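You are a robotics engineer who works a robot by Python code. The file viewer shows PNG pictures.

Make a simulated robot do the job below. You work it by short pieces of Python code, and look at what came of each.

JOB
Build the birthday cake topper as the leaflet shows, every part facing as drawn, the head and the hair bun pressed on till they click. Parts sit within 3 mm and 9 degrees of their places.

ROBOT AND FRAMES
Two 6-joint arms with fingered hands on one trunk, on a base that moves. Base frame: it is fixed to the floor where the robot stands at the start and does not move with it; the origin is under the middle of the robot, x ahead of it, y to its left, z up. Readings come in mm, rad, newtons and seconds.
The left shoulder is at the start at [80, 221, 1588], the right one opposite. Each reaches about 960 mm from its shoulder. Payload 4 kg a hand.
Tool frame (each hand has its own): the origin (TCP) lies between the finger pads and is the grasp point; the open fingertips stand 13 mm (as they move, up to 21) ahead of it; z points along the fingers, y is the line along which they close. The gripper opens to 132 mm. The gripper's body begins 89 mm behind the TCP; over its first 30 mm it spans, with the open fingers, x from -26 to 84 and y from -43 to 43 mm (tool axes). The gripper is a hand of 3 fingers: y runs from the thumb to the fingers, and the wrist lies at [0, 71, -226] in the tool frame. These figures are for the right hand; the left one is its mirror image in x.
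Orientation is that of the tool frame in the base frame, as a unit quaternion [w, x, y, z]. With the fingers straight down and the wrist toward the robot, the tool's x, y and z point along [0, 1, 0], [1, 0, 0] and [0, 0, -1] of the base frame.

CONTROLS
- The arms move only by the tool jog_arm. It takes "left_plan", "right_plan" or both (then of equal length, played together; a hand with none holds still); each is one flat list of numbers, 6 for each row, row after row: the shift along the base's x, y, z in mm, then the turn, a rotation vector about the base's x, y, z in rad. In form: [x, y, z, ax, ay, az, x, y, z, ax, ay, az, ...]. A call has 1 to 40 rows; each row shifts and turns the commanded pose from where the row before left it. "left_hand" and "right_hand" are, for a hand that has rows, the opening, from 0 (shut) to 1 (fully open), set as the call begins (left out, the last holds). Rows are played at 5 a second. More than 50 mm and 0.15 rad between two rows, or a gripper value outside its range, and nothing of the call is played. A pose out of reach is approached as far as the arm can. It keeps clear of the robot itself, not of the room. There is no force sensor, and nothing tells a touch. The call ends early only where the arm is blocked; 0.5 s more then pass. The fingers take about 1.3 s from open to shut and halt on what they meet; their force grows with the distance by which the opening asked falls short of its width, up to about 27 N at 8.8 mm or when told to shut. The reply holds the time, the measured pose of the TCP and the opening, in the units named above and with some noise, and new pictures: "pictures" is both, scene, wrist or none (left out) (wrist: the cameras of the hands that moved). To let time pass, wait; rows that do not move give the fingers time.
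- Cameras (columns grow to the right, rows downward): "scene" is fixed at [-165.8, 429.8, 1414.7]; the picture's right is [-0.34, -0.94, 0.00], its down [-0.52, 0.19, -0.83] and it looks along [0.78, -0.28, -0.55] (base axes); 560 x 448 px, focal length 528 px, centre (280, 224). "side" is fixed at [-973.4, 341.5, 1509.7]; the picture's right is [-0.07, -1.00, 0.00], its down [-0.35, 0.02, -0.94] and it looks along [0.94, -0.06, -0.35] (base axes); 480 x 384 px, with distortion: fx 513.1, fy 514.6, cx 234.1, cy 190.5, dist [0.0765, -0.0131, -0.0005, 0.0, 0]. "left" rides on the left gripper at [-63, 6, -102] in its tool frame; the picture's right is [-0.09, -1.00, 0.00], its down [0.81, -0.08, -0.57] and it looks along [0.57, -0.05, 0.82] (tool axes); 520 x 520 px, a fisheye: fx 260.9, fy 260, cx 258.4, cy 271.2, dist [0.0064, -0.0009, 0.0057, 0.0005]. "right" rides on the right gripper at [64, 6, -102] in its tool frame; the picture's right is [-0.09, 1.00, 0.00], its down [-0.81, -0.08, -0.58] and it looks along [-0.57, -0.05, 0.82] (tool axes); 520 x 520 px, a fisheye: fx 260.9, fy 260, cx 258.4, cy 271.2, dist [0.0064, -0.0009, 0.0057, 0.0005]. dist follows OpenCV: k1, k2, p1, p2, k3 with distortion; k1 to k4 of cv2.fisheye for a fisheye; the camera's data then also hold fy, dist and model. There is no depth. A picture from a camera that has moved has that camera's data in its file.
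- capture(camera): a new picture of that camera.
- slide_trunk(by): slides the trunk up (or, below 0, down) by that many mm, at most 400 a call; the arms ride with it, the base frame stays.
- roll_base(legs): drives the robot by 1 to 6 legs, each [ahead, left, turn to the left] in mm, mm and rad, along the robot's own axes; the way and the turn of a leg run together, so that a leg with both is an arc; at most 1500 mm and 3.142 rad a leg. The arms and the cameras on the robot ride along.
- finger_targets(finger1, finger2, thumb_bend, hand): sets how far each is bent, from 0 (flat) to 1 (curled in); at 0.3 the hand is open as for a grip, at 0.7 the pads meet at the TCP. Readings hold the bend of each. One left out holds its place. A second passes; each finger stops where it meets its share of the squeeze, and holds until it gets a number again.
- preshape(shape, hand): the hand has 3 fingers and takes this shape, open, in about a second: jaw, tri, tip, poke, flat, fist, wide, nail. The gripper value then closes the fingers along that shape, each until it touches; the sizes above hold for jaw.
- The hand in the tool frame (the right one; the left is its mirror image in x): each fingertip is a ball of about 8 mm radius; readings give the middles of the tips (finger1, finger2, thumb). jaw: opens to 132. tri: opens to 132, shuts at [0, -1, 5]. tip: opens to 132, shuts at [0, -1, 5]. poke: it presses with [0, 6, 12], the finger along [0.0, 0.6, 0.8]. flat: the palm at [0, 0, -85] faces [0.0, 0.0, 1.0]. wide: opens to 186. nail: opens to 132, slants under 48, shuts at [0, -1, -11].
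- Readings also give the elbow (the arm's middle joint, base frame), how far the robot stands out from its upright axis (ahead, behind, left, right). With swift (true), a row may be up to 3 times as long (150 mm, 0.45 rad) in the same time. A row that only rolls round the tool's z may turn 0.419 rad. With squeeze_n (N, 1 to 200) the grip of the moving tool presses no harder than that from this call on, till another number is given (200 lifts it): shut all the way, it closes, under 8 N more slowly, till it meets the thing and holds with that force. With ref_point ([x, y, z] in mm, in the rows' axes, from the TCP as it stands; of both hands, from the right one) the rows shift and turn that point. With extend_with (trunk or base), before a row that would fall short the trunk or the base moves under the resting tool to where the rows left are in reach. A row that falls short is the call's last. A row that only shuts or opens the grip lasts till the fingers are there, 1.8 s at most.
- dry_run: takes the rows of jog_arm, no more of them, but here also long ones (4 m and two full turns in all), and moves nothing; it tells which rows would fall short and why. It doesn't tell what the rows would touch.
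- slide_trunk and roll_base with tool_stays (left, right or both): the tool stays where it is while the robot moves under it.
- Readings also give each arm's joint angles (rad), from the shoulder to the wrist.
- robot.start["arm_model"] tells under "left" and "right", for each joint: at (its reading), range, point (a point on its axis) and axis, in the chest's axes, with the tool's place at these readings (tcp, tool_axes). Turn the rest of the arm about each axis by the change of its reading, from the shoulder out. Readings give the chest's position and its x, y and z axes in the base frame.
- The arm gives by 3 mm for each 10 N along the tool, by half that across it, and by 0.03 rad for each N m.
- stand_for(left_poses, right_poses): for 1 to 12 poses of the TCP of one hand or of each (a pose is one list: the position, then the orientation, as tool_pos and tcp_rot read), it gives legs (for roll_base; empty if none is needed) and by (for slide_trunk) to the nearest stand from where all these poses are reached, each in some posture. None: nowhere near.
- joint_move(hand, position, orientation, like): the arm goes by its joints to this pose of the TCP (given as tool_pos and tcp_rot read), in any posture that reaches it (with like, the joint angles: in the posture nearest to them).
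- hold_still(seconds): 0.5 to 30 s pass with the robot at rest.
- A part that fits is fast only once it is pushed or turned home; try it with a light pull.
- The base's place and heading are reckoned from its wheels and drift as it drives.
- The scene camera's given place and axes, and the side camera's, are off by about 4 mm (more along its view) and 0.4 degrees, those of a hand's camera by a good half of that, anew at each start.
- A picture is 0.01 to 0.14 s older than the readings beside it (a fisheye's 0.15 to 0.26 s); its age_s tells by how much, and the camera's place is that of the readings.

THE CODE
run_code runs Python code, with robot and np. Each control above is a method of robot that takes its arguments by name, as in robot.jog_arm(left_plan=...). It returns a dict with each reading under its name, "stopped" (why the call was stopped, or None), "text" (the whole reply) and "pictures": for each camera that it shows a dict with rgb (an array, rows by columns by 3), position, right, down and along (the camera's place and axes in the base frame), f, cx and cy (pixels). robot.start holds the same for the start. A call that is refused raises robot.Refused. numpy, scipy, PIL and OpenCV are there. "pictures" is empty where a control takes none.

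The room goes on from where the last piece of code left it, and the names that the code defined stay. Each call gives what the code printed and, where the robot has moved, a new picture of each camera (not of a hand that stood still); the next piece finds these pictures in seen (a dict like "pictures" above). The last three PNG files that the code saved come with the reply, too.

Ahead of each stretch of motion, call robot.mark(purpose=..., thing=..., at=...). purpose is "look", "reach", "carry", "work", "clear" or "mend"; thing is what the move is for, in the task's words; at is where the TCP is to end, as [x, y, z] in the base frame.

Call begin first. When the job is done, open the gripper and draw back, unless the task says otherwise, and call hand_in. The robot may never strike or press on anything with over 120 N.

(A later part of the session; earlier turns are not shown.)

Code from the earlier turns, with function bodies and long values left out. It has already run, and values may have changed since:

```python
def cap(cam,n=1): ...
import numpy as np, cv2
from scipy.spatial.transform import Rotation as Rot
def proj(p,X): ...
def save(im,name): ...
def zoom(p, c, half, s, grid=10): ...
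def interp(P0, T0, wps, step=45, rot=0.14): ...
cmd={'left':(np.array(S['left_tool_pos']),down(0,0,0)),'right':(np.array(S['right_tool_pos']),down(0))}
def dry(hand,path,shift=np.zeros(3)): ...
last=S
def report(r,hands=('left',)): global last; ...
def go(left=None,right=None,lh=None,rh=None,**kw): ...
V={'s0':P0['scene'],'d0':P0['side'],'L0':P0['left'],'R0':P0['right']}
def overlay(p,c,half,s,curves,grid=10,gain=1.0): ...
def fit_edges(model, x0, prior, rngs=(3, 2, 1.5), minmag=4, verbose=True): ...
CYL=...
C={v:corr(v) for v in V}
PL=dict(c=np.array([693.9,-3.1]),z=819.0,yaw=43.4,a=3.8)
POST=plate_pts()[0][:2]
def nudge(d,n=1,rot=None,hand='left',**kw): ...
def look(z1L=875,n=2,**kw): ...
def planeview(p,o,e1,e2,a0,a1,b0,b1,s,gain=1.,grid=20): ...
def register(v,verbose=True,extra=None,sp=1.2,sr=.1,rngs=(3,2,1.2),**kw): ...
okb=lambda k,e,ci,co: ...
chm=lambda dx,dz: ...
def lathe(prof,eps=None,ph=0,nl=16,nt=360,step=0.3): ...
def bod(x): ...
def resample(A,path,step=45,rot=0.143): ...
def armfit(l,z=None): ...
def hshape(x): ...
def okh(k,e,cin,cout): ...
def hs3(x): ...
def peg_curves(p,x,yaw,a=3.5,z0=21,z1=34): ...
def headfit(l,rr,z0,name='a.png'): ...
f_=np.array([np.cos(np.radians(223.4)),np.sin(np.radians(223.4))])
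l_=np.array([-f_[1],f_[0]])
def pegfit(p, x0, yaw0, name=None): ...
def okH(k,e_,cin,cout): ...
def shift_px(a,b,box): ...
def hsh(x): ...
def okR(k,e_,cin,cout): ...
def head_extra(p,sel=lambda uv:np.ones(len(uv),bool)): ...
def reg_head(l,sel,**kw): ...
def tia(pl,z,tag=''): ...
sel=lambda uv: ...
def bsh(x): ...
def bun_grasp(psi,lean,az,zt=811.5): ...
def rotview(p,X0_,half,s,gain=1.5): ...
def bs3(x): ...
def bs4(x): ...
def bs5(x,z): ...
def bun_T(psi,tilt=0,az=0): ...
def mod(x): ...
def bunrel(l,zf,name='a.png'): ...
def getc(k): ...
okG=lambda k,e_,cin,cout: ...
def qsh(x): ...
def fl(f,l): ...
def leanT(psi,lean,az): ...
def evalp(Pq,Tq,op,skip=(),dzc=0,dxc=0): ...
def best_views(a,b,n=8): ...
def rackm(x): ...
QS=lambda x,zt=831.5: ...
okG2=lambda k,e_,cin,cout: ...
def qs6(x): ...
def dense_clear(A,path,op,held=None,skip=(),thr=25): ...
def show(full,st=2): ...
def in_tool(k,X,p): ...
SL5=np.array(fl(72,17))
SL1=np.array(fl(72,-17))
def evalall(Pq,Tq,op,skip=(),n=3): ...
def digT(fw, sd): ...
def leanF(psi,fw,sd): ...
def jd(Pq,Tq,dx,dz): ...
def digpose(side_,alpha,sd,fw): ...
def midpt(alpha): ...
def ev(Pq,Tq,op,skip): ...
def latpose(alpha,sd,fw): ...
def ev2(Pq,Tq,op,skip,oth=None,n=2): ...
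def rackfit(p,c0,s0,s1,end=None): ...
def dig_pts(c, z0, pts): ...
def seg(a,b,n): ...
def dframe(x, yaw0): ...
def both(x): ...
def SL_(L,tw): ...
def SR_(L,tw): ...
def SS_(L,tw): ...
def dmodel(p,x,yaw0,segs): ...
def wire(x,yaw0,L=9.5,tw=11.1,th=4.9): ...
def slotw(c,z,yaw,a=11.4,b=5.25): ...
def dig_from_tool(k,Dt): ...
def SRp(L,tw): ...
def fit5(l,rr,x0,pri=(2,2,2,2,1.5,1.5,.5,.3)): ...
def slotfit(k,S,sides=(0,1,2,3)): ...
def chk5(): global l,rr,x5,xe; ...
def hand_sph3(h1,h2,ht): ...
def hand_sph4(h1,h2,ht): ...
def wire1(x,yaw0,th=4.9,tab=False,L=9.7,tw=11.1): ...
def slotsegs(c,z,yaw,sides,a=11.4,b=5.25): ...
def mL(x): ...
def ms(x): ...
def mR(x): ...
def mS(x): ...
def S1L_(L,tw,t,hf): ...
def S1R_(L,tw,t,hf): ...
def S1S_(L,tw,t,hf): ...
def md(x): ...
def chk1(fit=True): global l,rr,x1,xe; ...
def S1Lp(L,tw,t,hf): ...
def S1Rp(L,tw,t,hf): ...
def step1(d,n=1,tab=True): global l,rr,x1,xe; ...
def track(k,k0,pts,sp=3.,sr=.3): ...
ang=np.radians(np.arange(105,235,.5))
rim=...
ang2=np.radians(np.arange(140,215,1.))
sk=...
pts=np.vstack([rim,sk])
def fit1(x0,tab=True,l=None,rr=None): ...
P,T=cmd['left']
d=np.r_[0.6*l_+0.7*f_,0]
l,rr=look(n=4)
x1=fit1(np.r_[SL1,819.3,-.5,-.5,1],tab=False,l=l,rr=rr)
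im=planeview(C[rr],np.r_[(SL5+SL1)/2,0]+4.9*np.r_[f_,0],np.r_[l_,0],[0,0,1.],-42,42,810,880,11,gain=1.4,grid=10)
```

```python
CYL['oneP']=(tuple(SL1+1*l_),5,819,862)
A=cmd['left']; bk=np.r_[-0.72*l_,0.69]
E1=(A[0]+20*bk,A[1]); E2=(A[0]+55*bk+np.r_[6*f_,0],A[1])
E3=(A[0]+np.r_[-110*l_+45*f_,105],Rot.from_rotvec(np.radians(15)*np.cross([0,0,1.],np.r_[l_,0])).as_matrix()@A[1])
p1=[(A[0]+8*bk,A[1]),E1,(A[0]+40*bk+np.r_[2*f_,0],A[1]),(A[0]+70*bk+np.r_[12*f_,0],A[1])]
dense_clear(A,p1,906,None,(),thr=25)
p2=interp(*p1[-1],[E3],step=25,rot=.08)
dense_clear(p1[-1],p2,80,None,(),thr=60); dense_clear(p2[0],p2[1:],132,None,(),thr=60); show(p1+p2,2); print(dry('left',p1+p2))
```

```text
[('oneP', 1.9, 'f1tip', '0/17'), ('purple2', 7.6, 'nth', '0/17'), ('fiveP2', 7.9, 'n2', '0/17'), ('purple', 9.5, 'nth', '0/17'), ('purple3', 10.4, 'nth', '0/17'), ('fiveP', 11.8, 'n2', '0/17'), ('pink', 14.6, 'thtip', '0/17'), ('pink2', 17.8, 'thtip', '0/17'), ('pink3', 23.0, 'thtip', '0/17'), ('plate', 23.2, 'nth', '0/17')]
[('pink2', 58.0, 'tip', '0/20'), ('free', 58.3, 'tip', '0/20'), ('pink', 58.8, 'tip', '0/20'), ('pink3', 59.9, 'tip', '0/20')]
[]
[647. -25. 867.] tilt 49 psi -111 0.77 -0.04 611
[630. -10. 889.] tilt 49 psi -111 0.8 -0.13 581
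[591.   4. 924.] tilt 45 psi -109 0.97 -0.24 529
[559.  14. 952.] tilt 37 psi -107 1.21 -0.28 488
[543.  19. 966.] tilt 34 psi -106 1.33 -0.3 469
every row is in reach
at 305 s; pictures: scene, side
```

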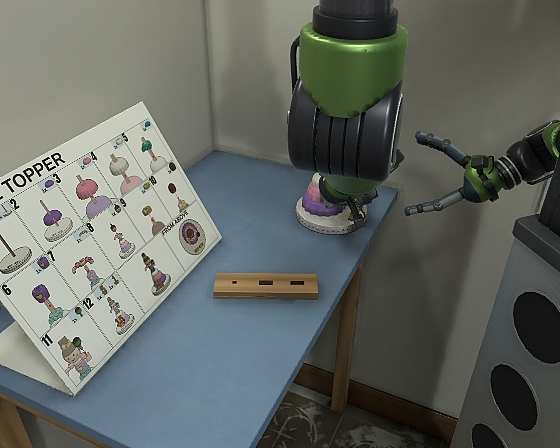

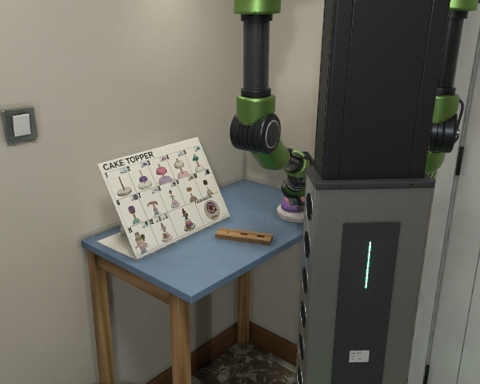

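```python
robot.mark(purpose='clear',thing='digit 1',at=[float(v) for v in E3[0]])
r=robot.finger_targets(finger1=0.655,thumb_bend=0.65,hand='left'); report(r,['left'])
ft=r['left_fingertips']
if ft[0][1]>12.5 and ft[2][1]<-15.5:
    go(left=p1)
    go(left=p2,lh=1.0,squeeze_n=200)
    l,rr=look(n=4)
    C[rr]=dict(C['R90'],rgb=V[rr]['rgb'])
    im=planeview(C[rr],np.r_[(SL5+SL1)/2,0]+4.9*np.r_[f_,0],np.r_[l_,0],[0,0,1.],-42,42,810,880,11,gain=1.3,grid=10); save(im,'a.png')
    save(planeview(C[rr],np.r_[POST,0],np.r_[l_,0],[0,0,1.],-90,90,750,1030,3.6,gain=1.3,grid=20),'b.png')
    p=getc(l); save(zoom(p,proj(p,np.r_[POST,905.][None])[0],170,2.8),'c.png')
```

```text
t 306.6 stopped None chest [188.5, -20.3, 1586.4] base [183.2, -19.1, -0.007]
left [648.3 -27.4 859.9] err [-2.72  2.26 -1.25] rot(deg) [0.33 0.2  0.26] open 18.2 tips [[-11.6, 13.4, 2.9], [12.2, 23.3, 5.5], [-0.2, -17.7, 4.1]] q [-0.64 -0.12  1.28 -0.76 -0.83 -0.43]
t 308.1 stopped None chest [188.4, -20.1, 1586.4] base [183.2, -19.1, -0.007]
left [605.1   1.6 907.3] err [-2.57  2.89 -2.15] rot(deg) [0.33 0.2  0.26] open 20.4 tips [[-12.1, 15.9, 5.1], [12.2, 23.3, 5.5], [-0.2, -17.7, 4.1]] q [-0.65 -0.31  1.6  -0.7  -0.94 -0.53]
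t 310.3 stopped None chest [188.0, -19.9, 1586.4] base [183.2, -19.1, -0.007]
left [539.2  20.6 964.1] err [-3.55  1.26 -2.05] rot(deg) [ 0.26  0.15 -0.03] open 131.4 tips [[-12.1, 73.5, 5.0], [12.3, 73.9, 4.7], [-0.4, -75.3, 3.7]] q [-0.79 -0.41  1.93 -0.61 -1.42 -0.74]
t 310.8 stopped None chest [188.0, -19.9, 1586.4] base [183.2, -19.1, -0.007]
left [538.9  20.6 964.6] err [-3.85  1.26 -1.55] rot(deg) [ 0.26  0.15 -0.03] open 131.4 tips [[-12.1, 73.5, 5.0], [12.3, 73.9, 4.7], [-0.4, -75.3, 3.7]] q [-0.79 -0.41  1.93 -0.61 -1.42 -0.74]
L95 tcp by camera [539.71  20.11 964.25]
at 311 s; pictures: scene, left, side, a.png, b.png, c.png
```

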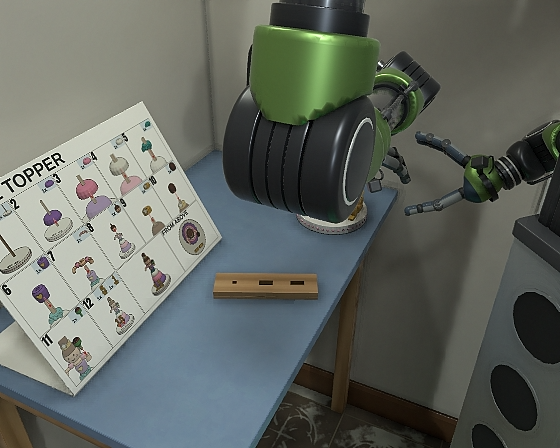

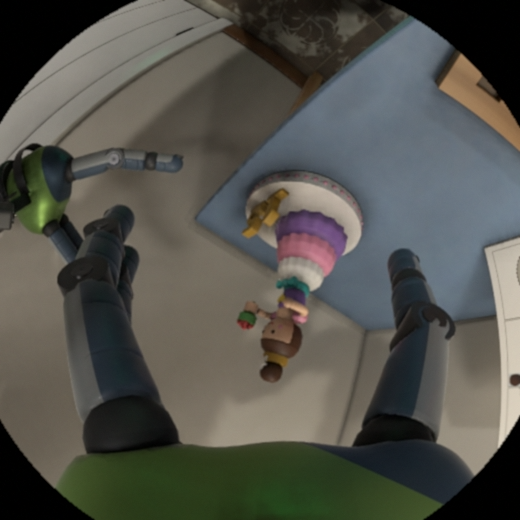

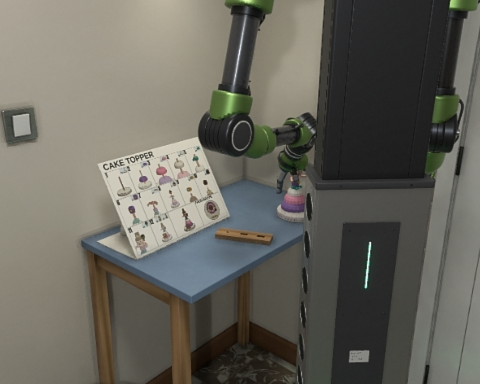

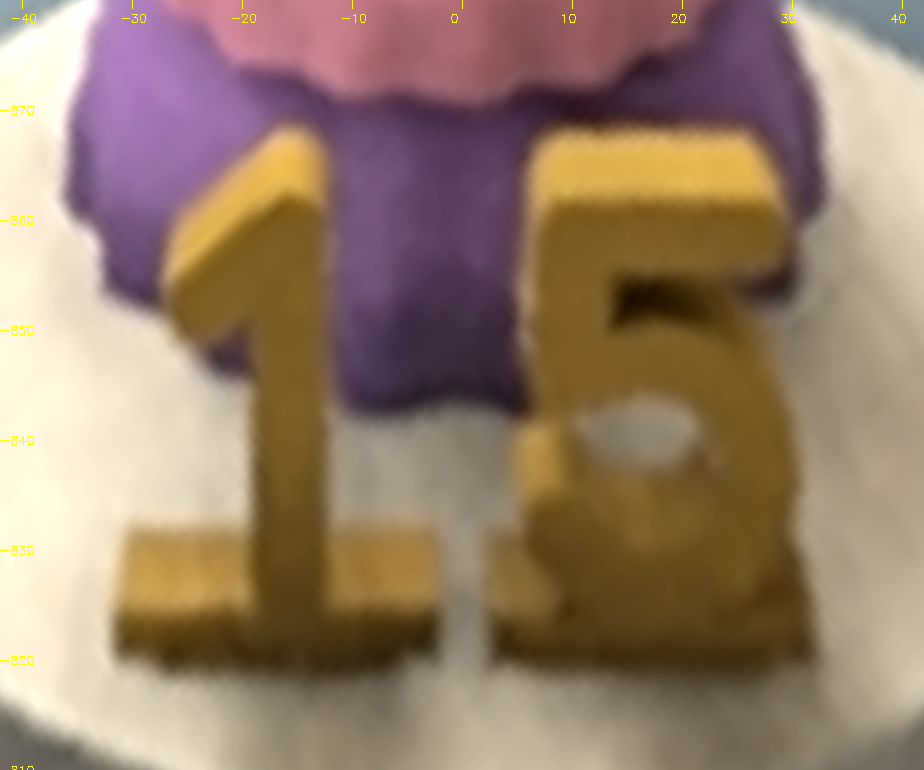

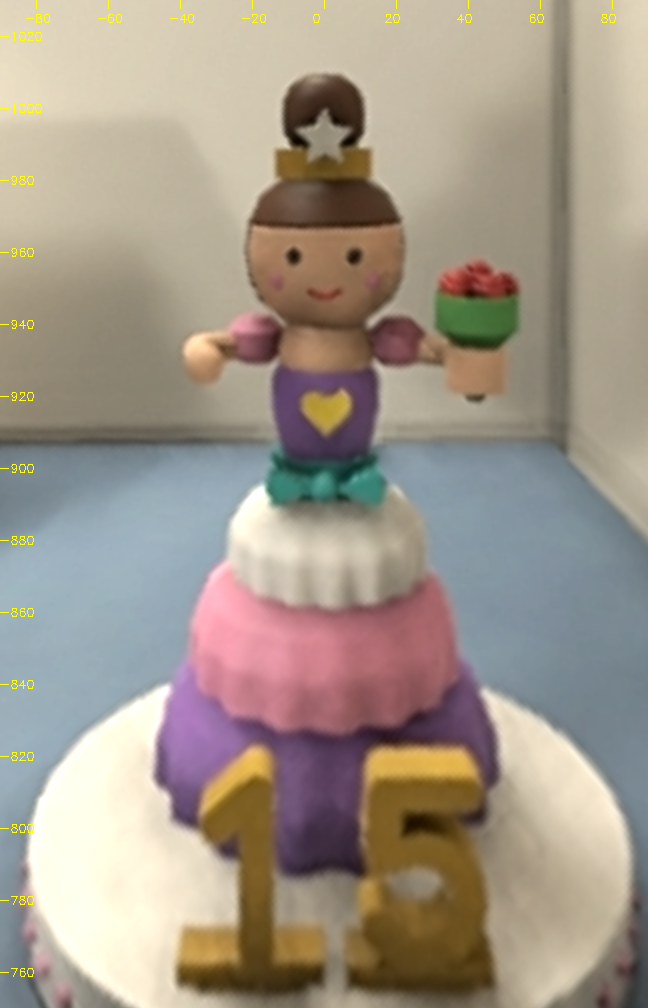

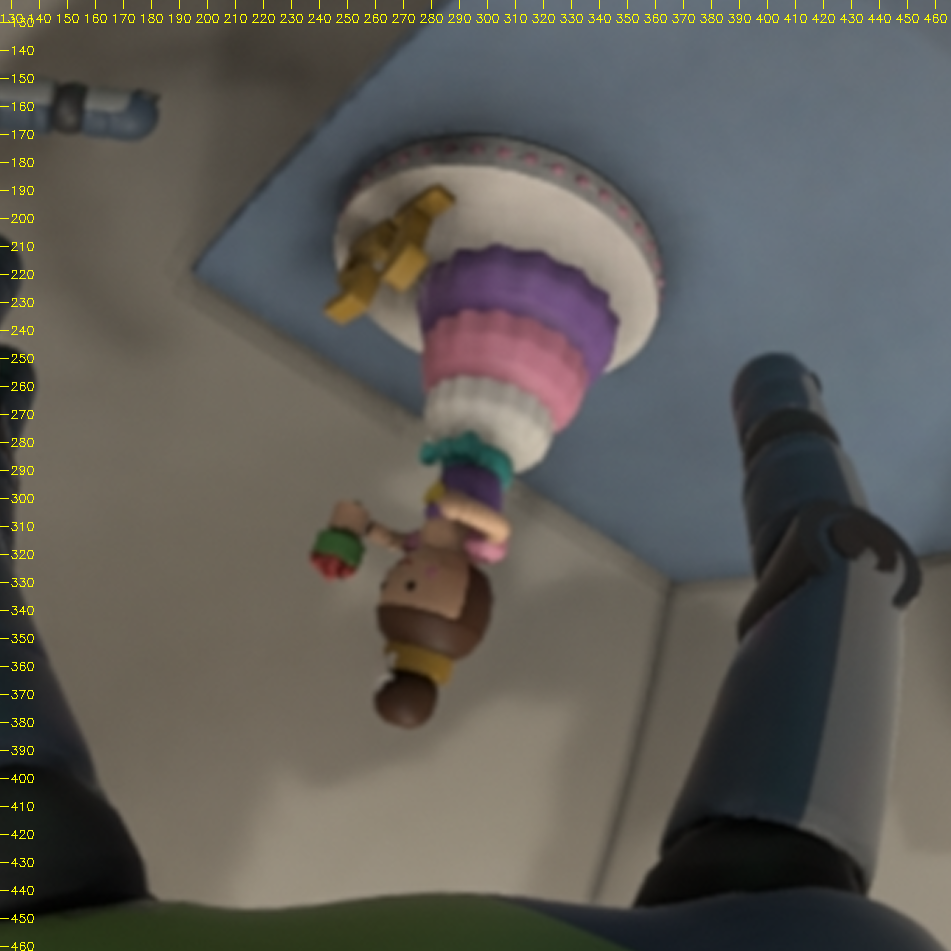

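```python
sc=cap('scene',8)
a=zoom(sc,(140,285),95,5); save(a,'a.png')
p=V['L86']; im=zoom(p,(200,290),150,3.3,grid=1000); save(np.ascontiguousarray(im[::-1,::-1]),'b.png')
```

```text
at 311 s; pictures: a.png, b.png
```

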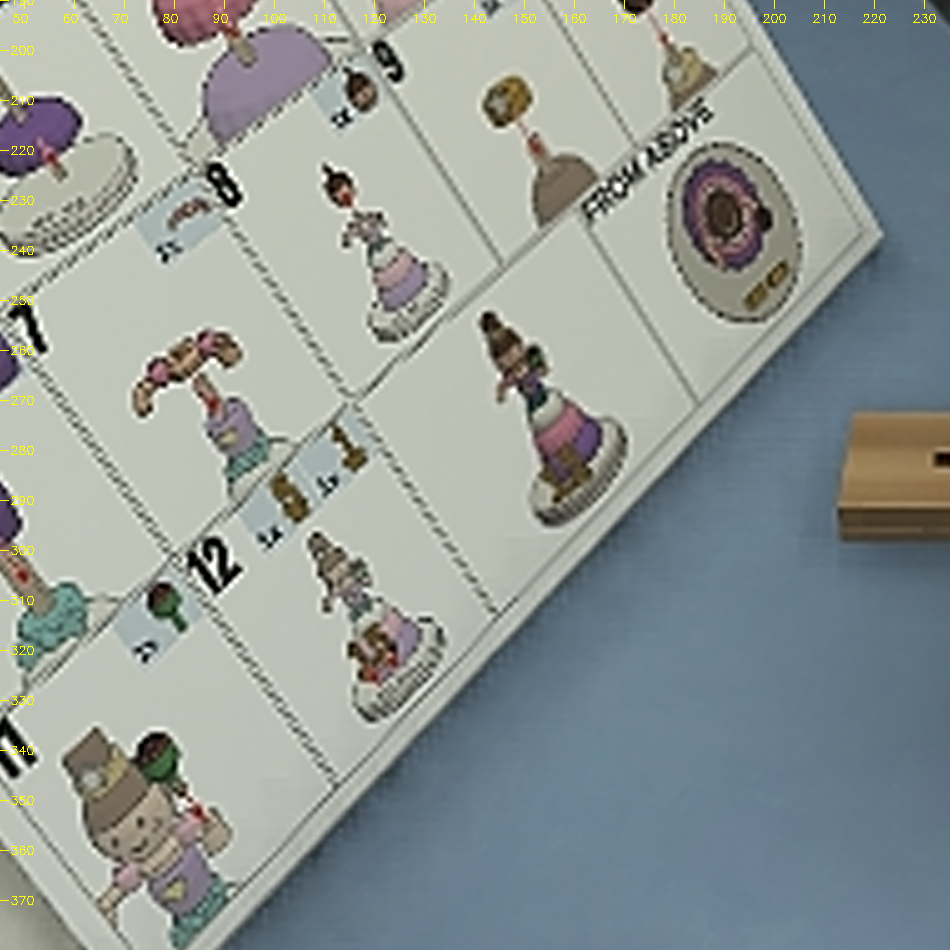

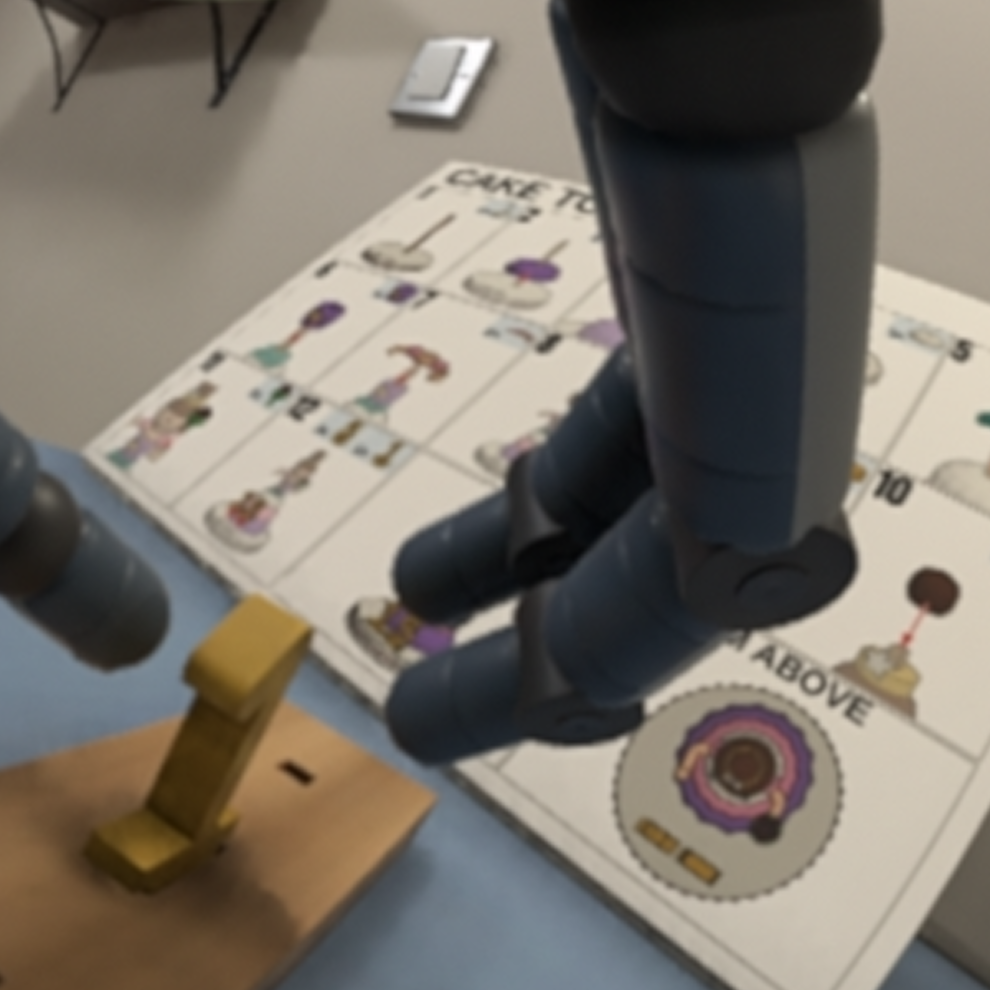

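Request:
hand_in()

```text
Handed in.
```

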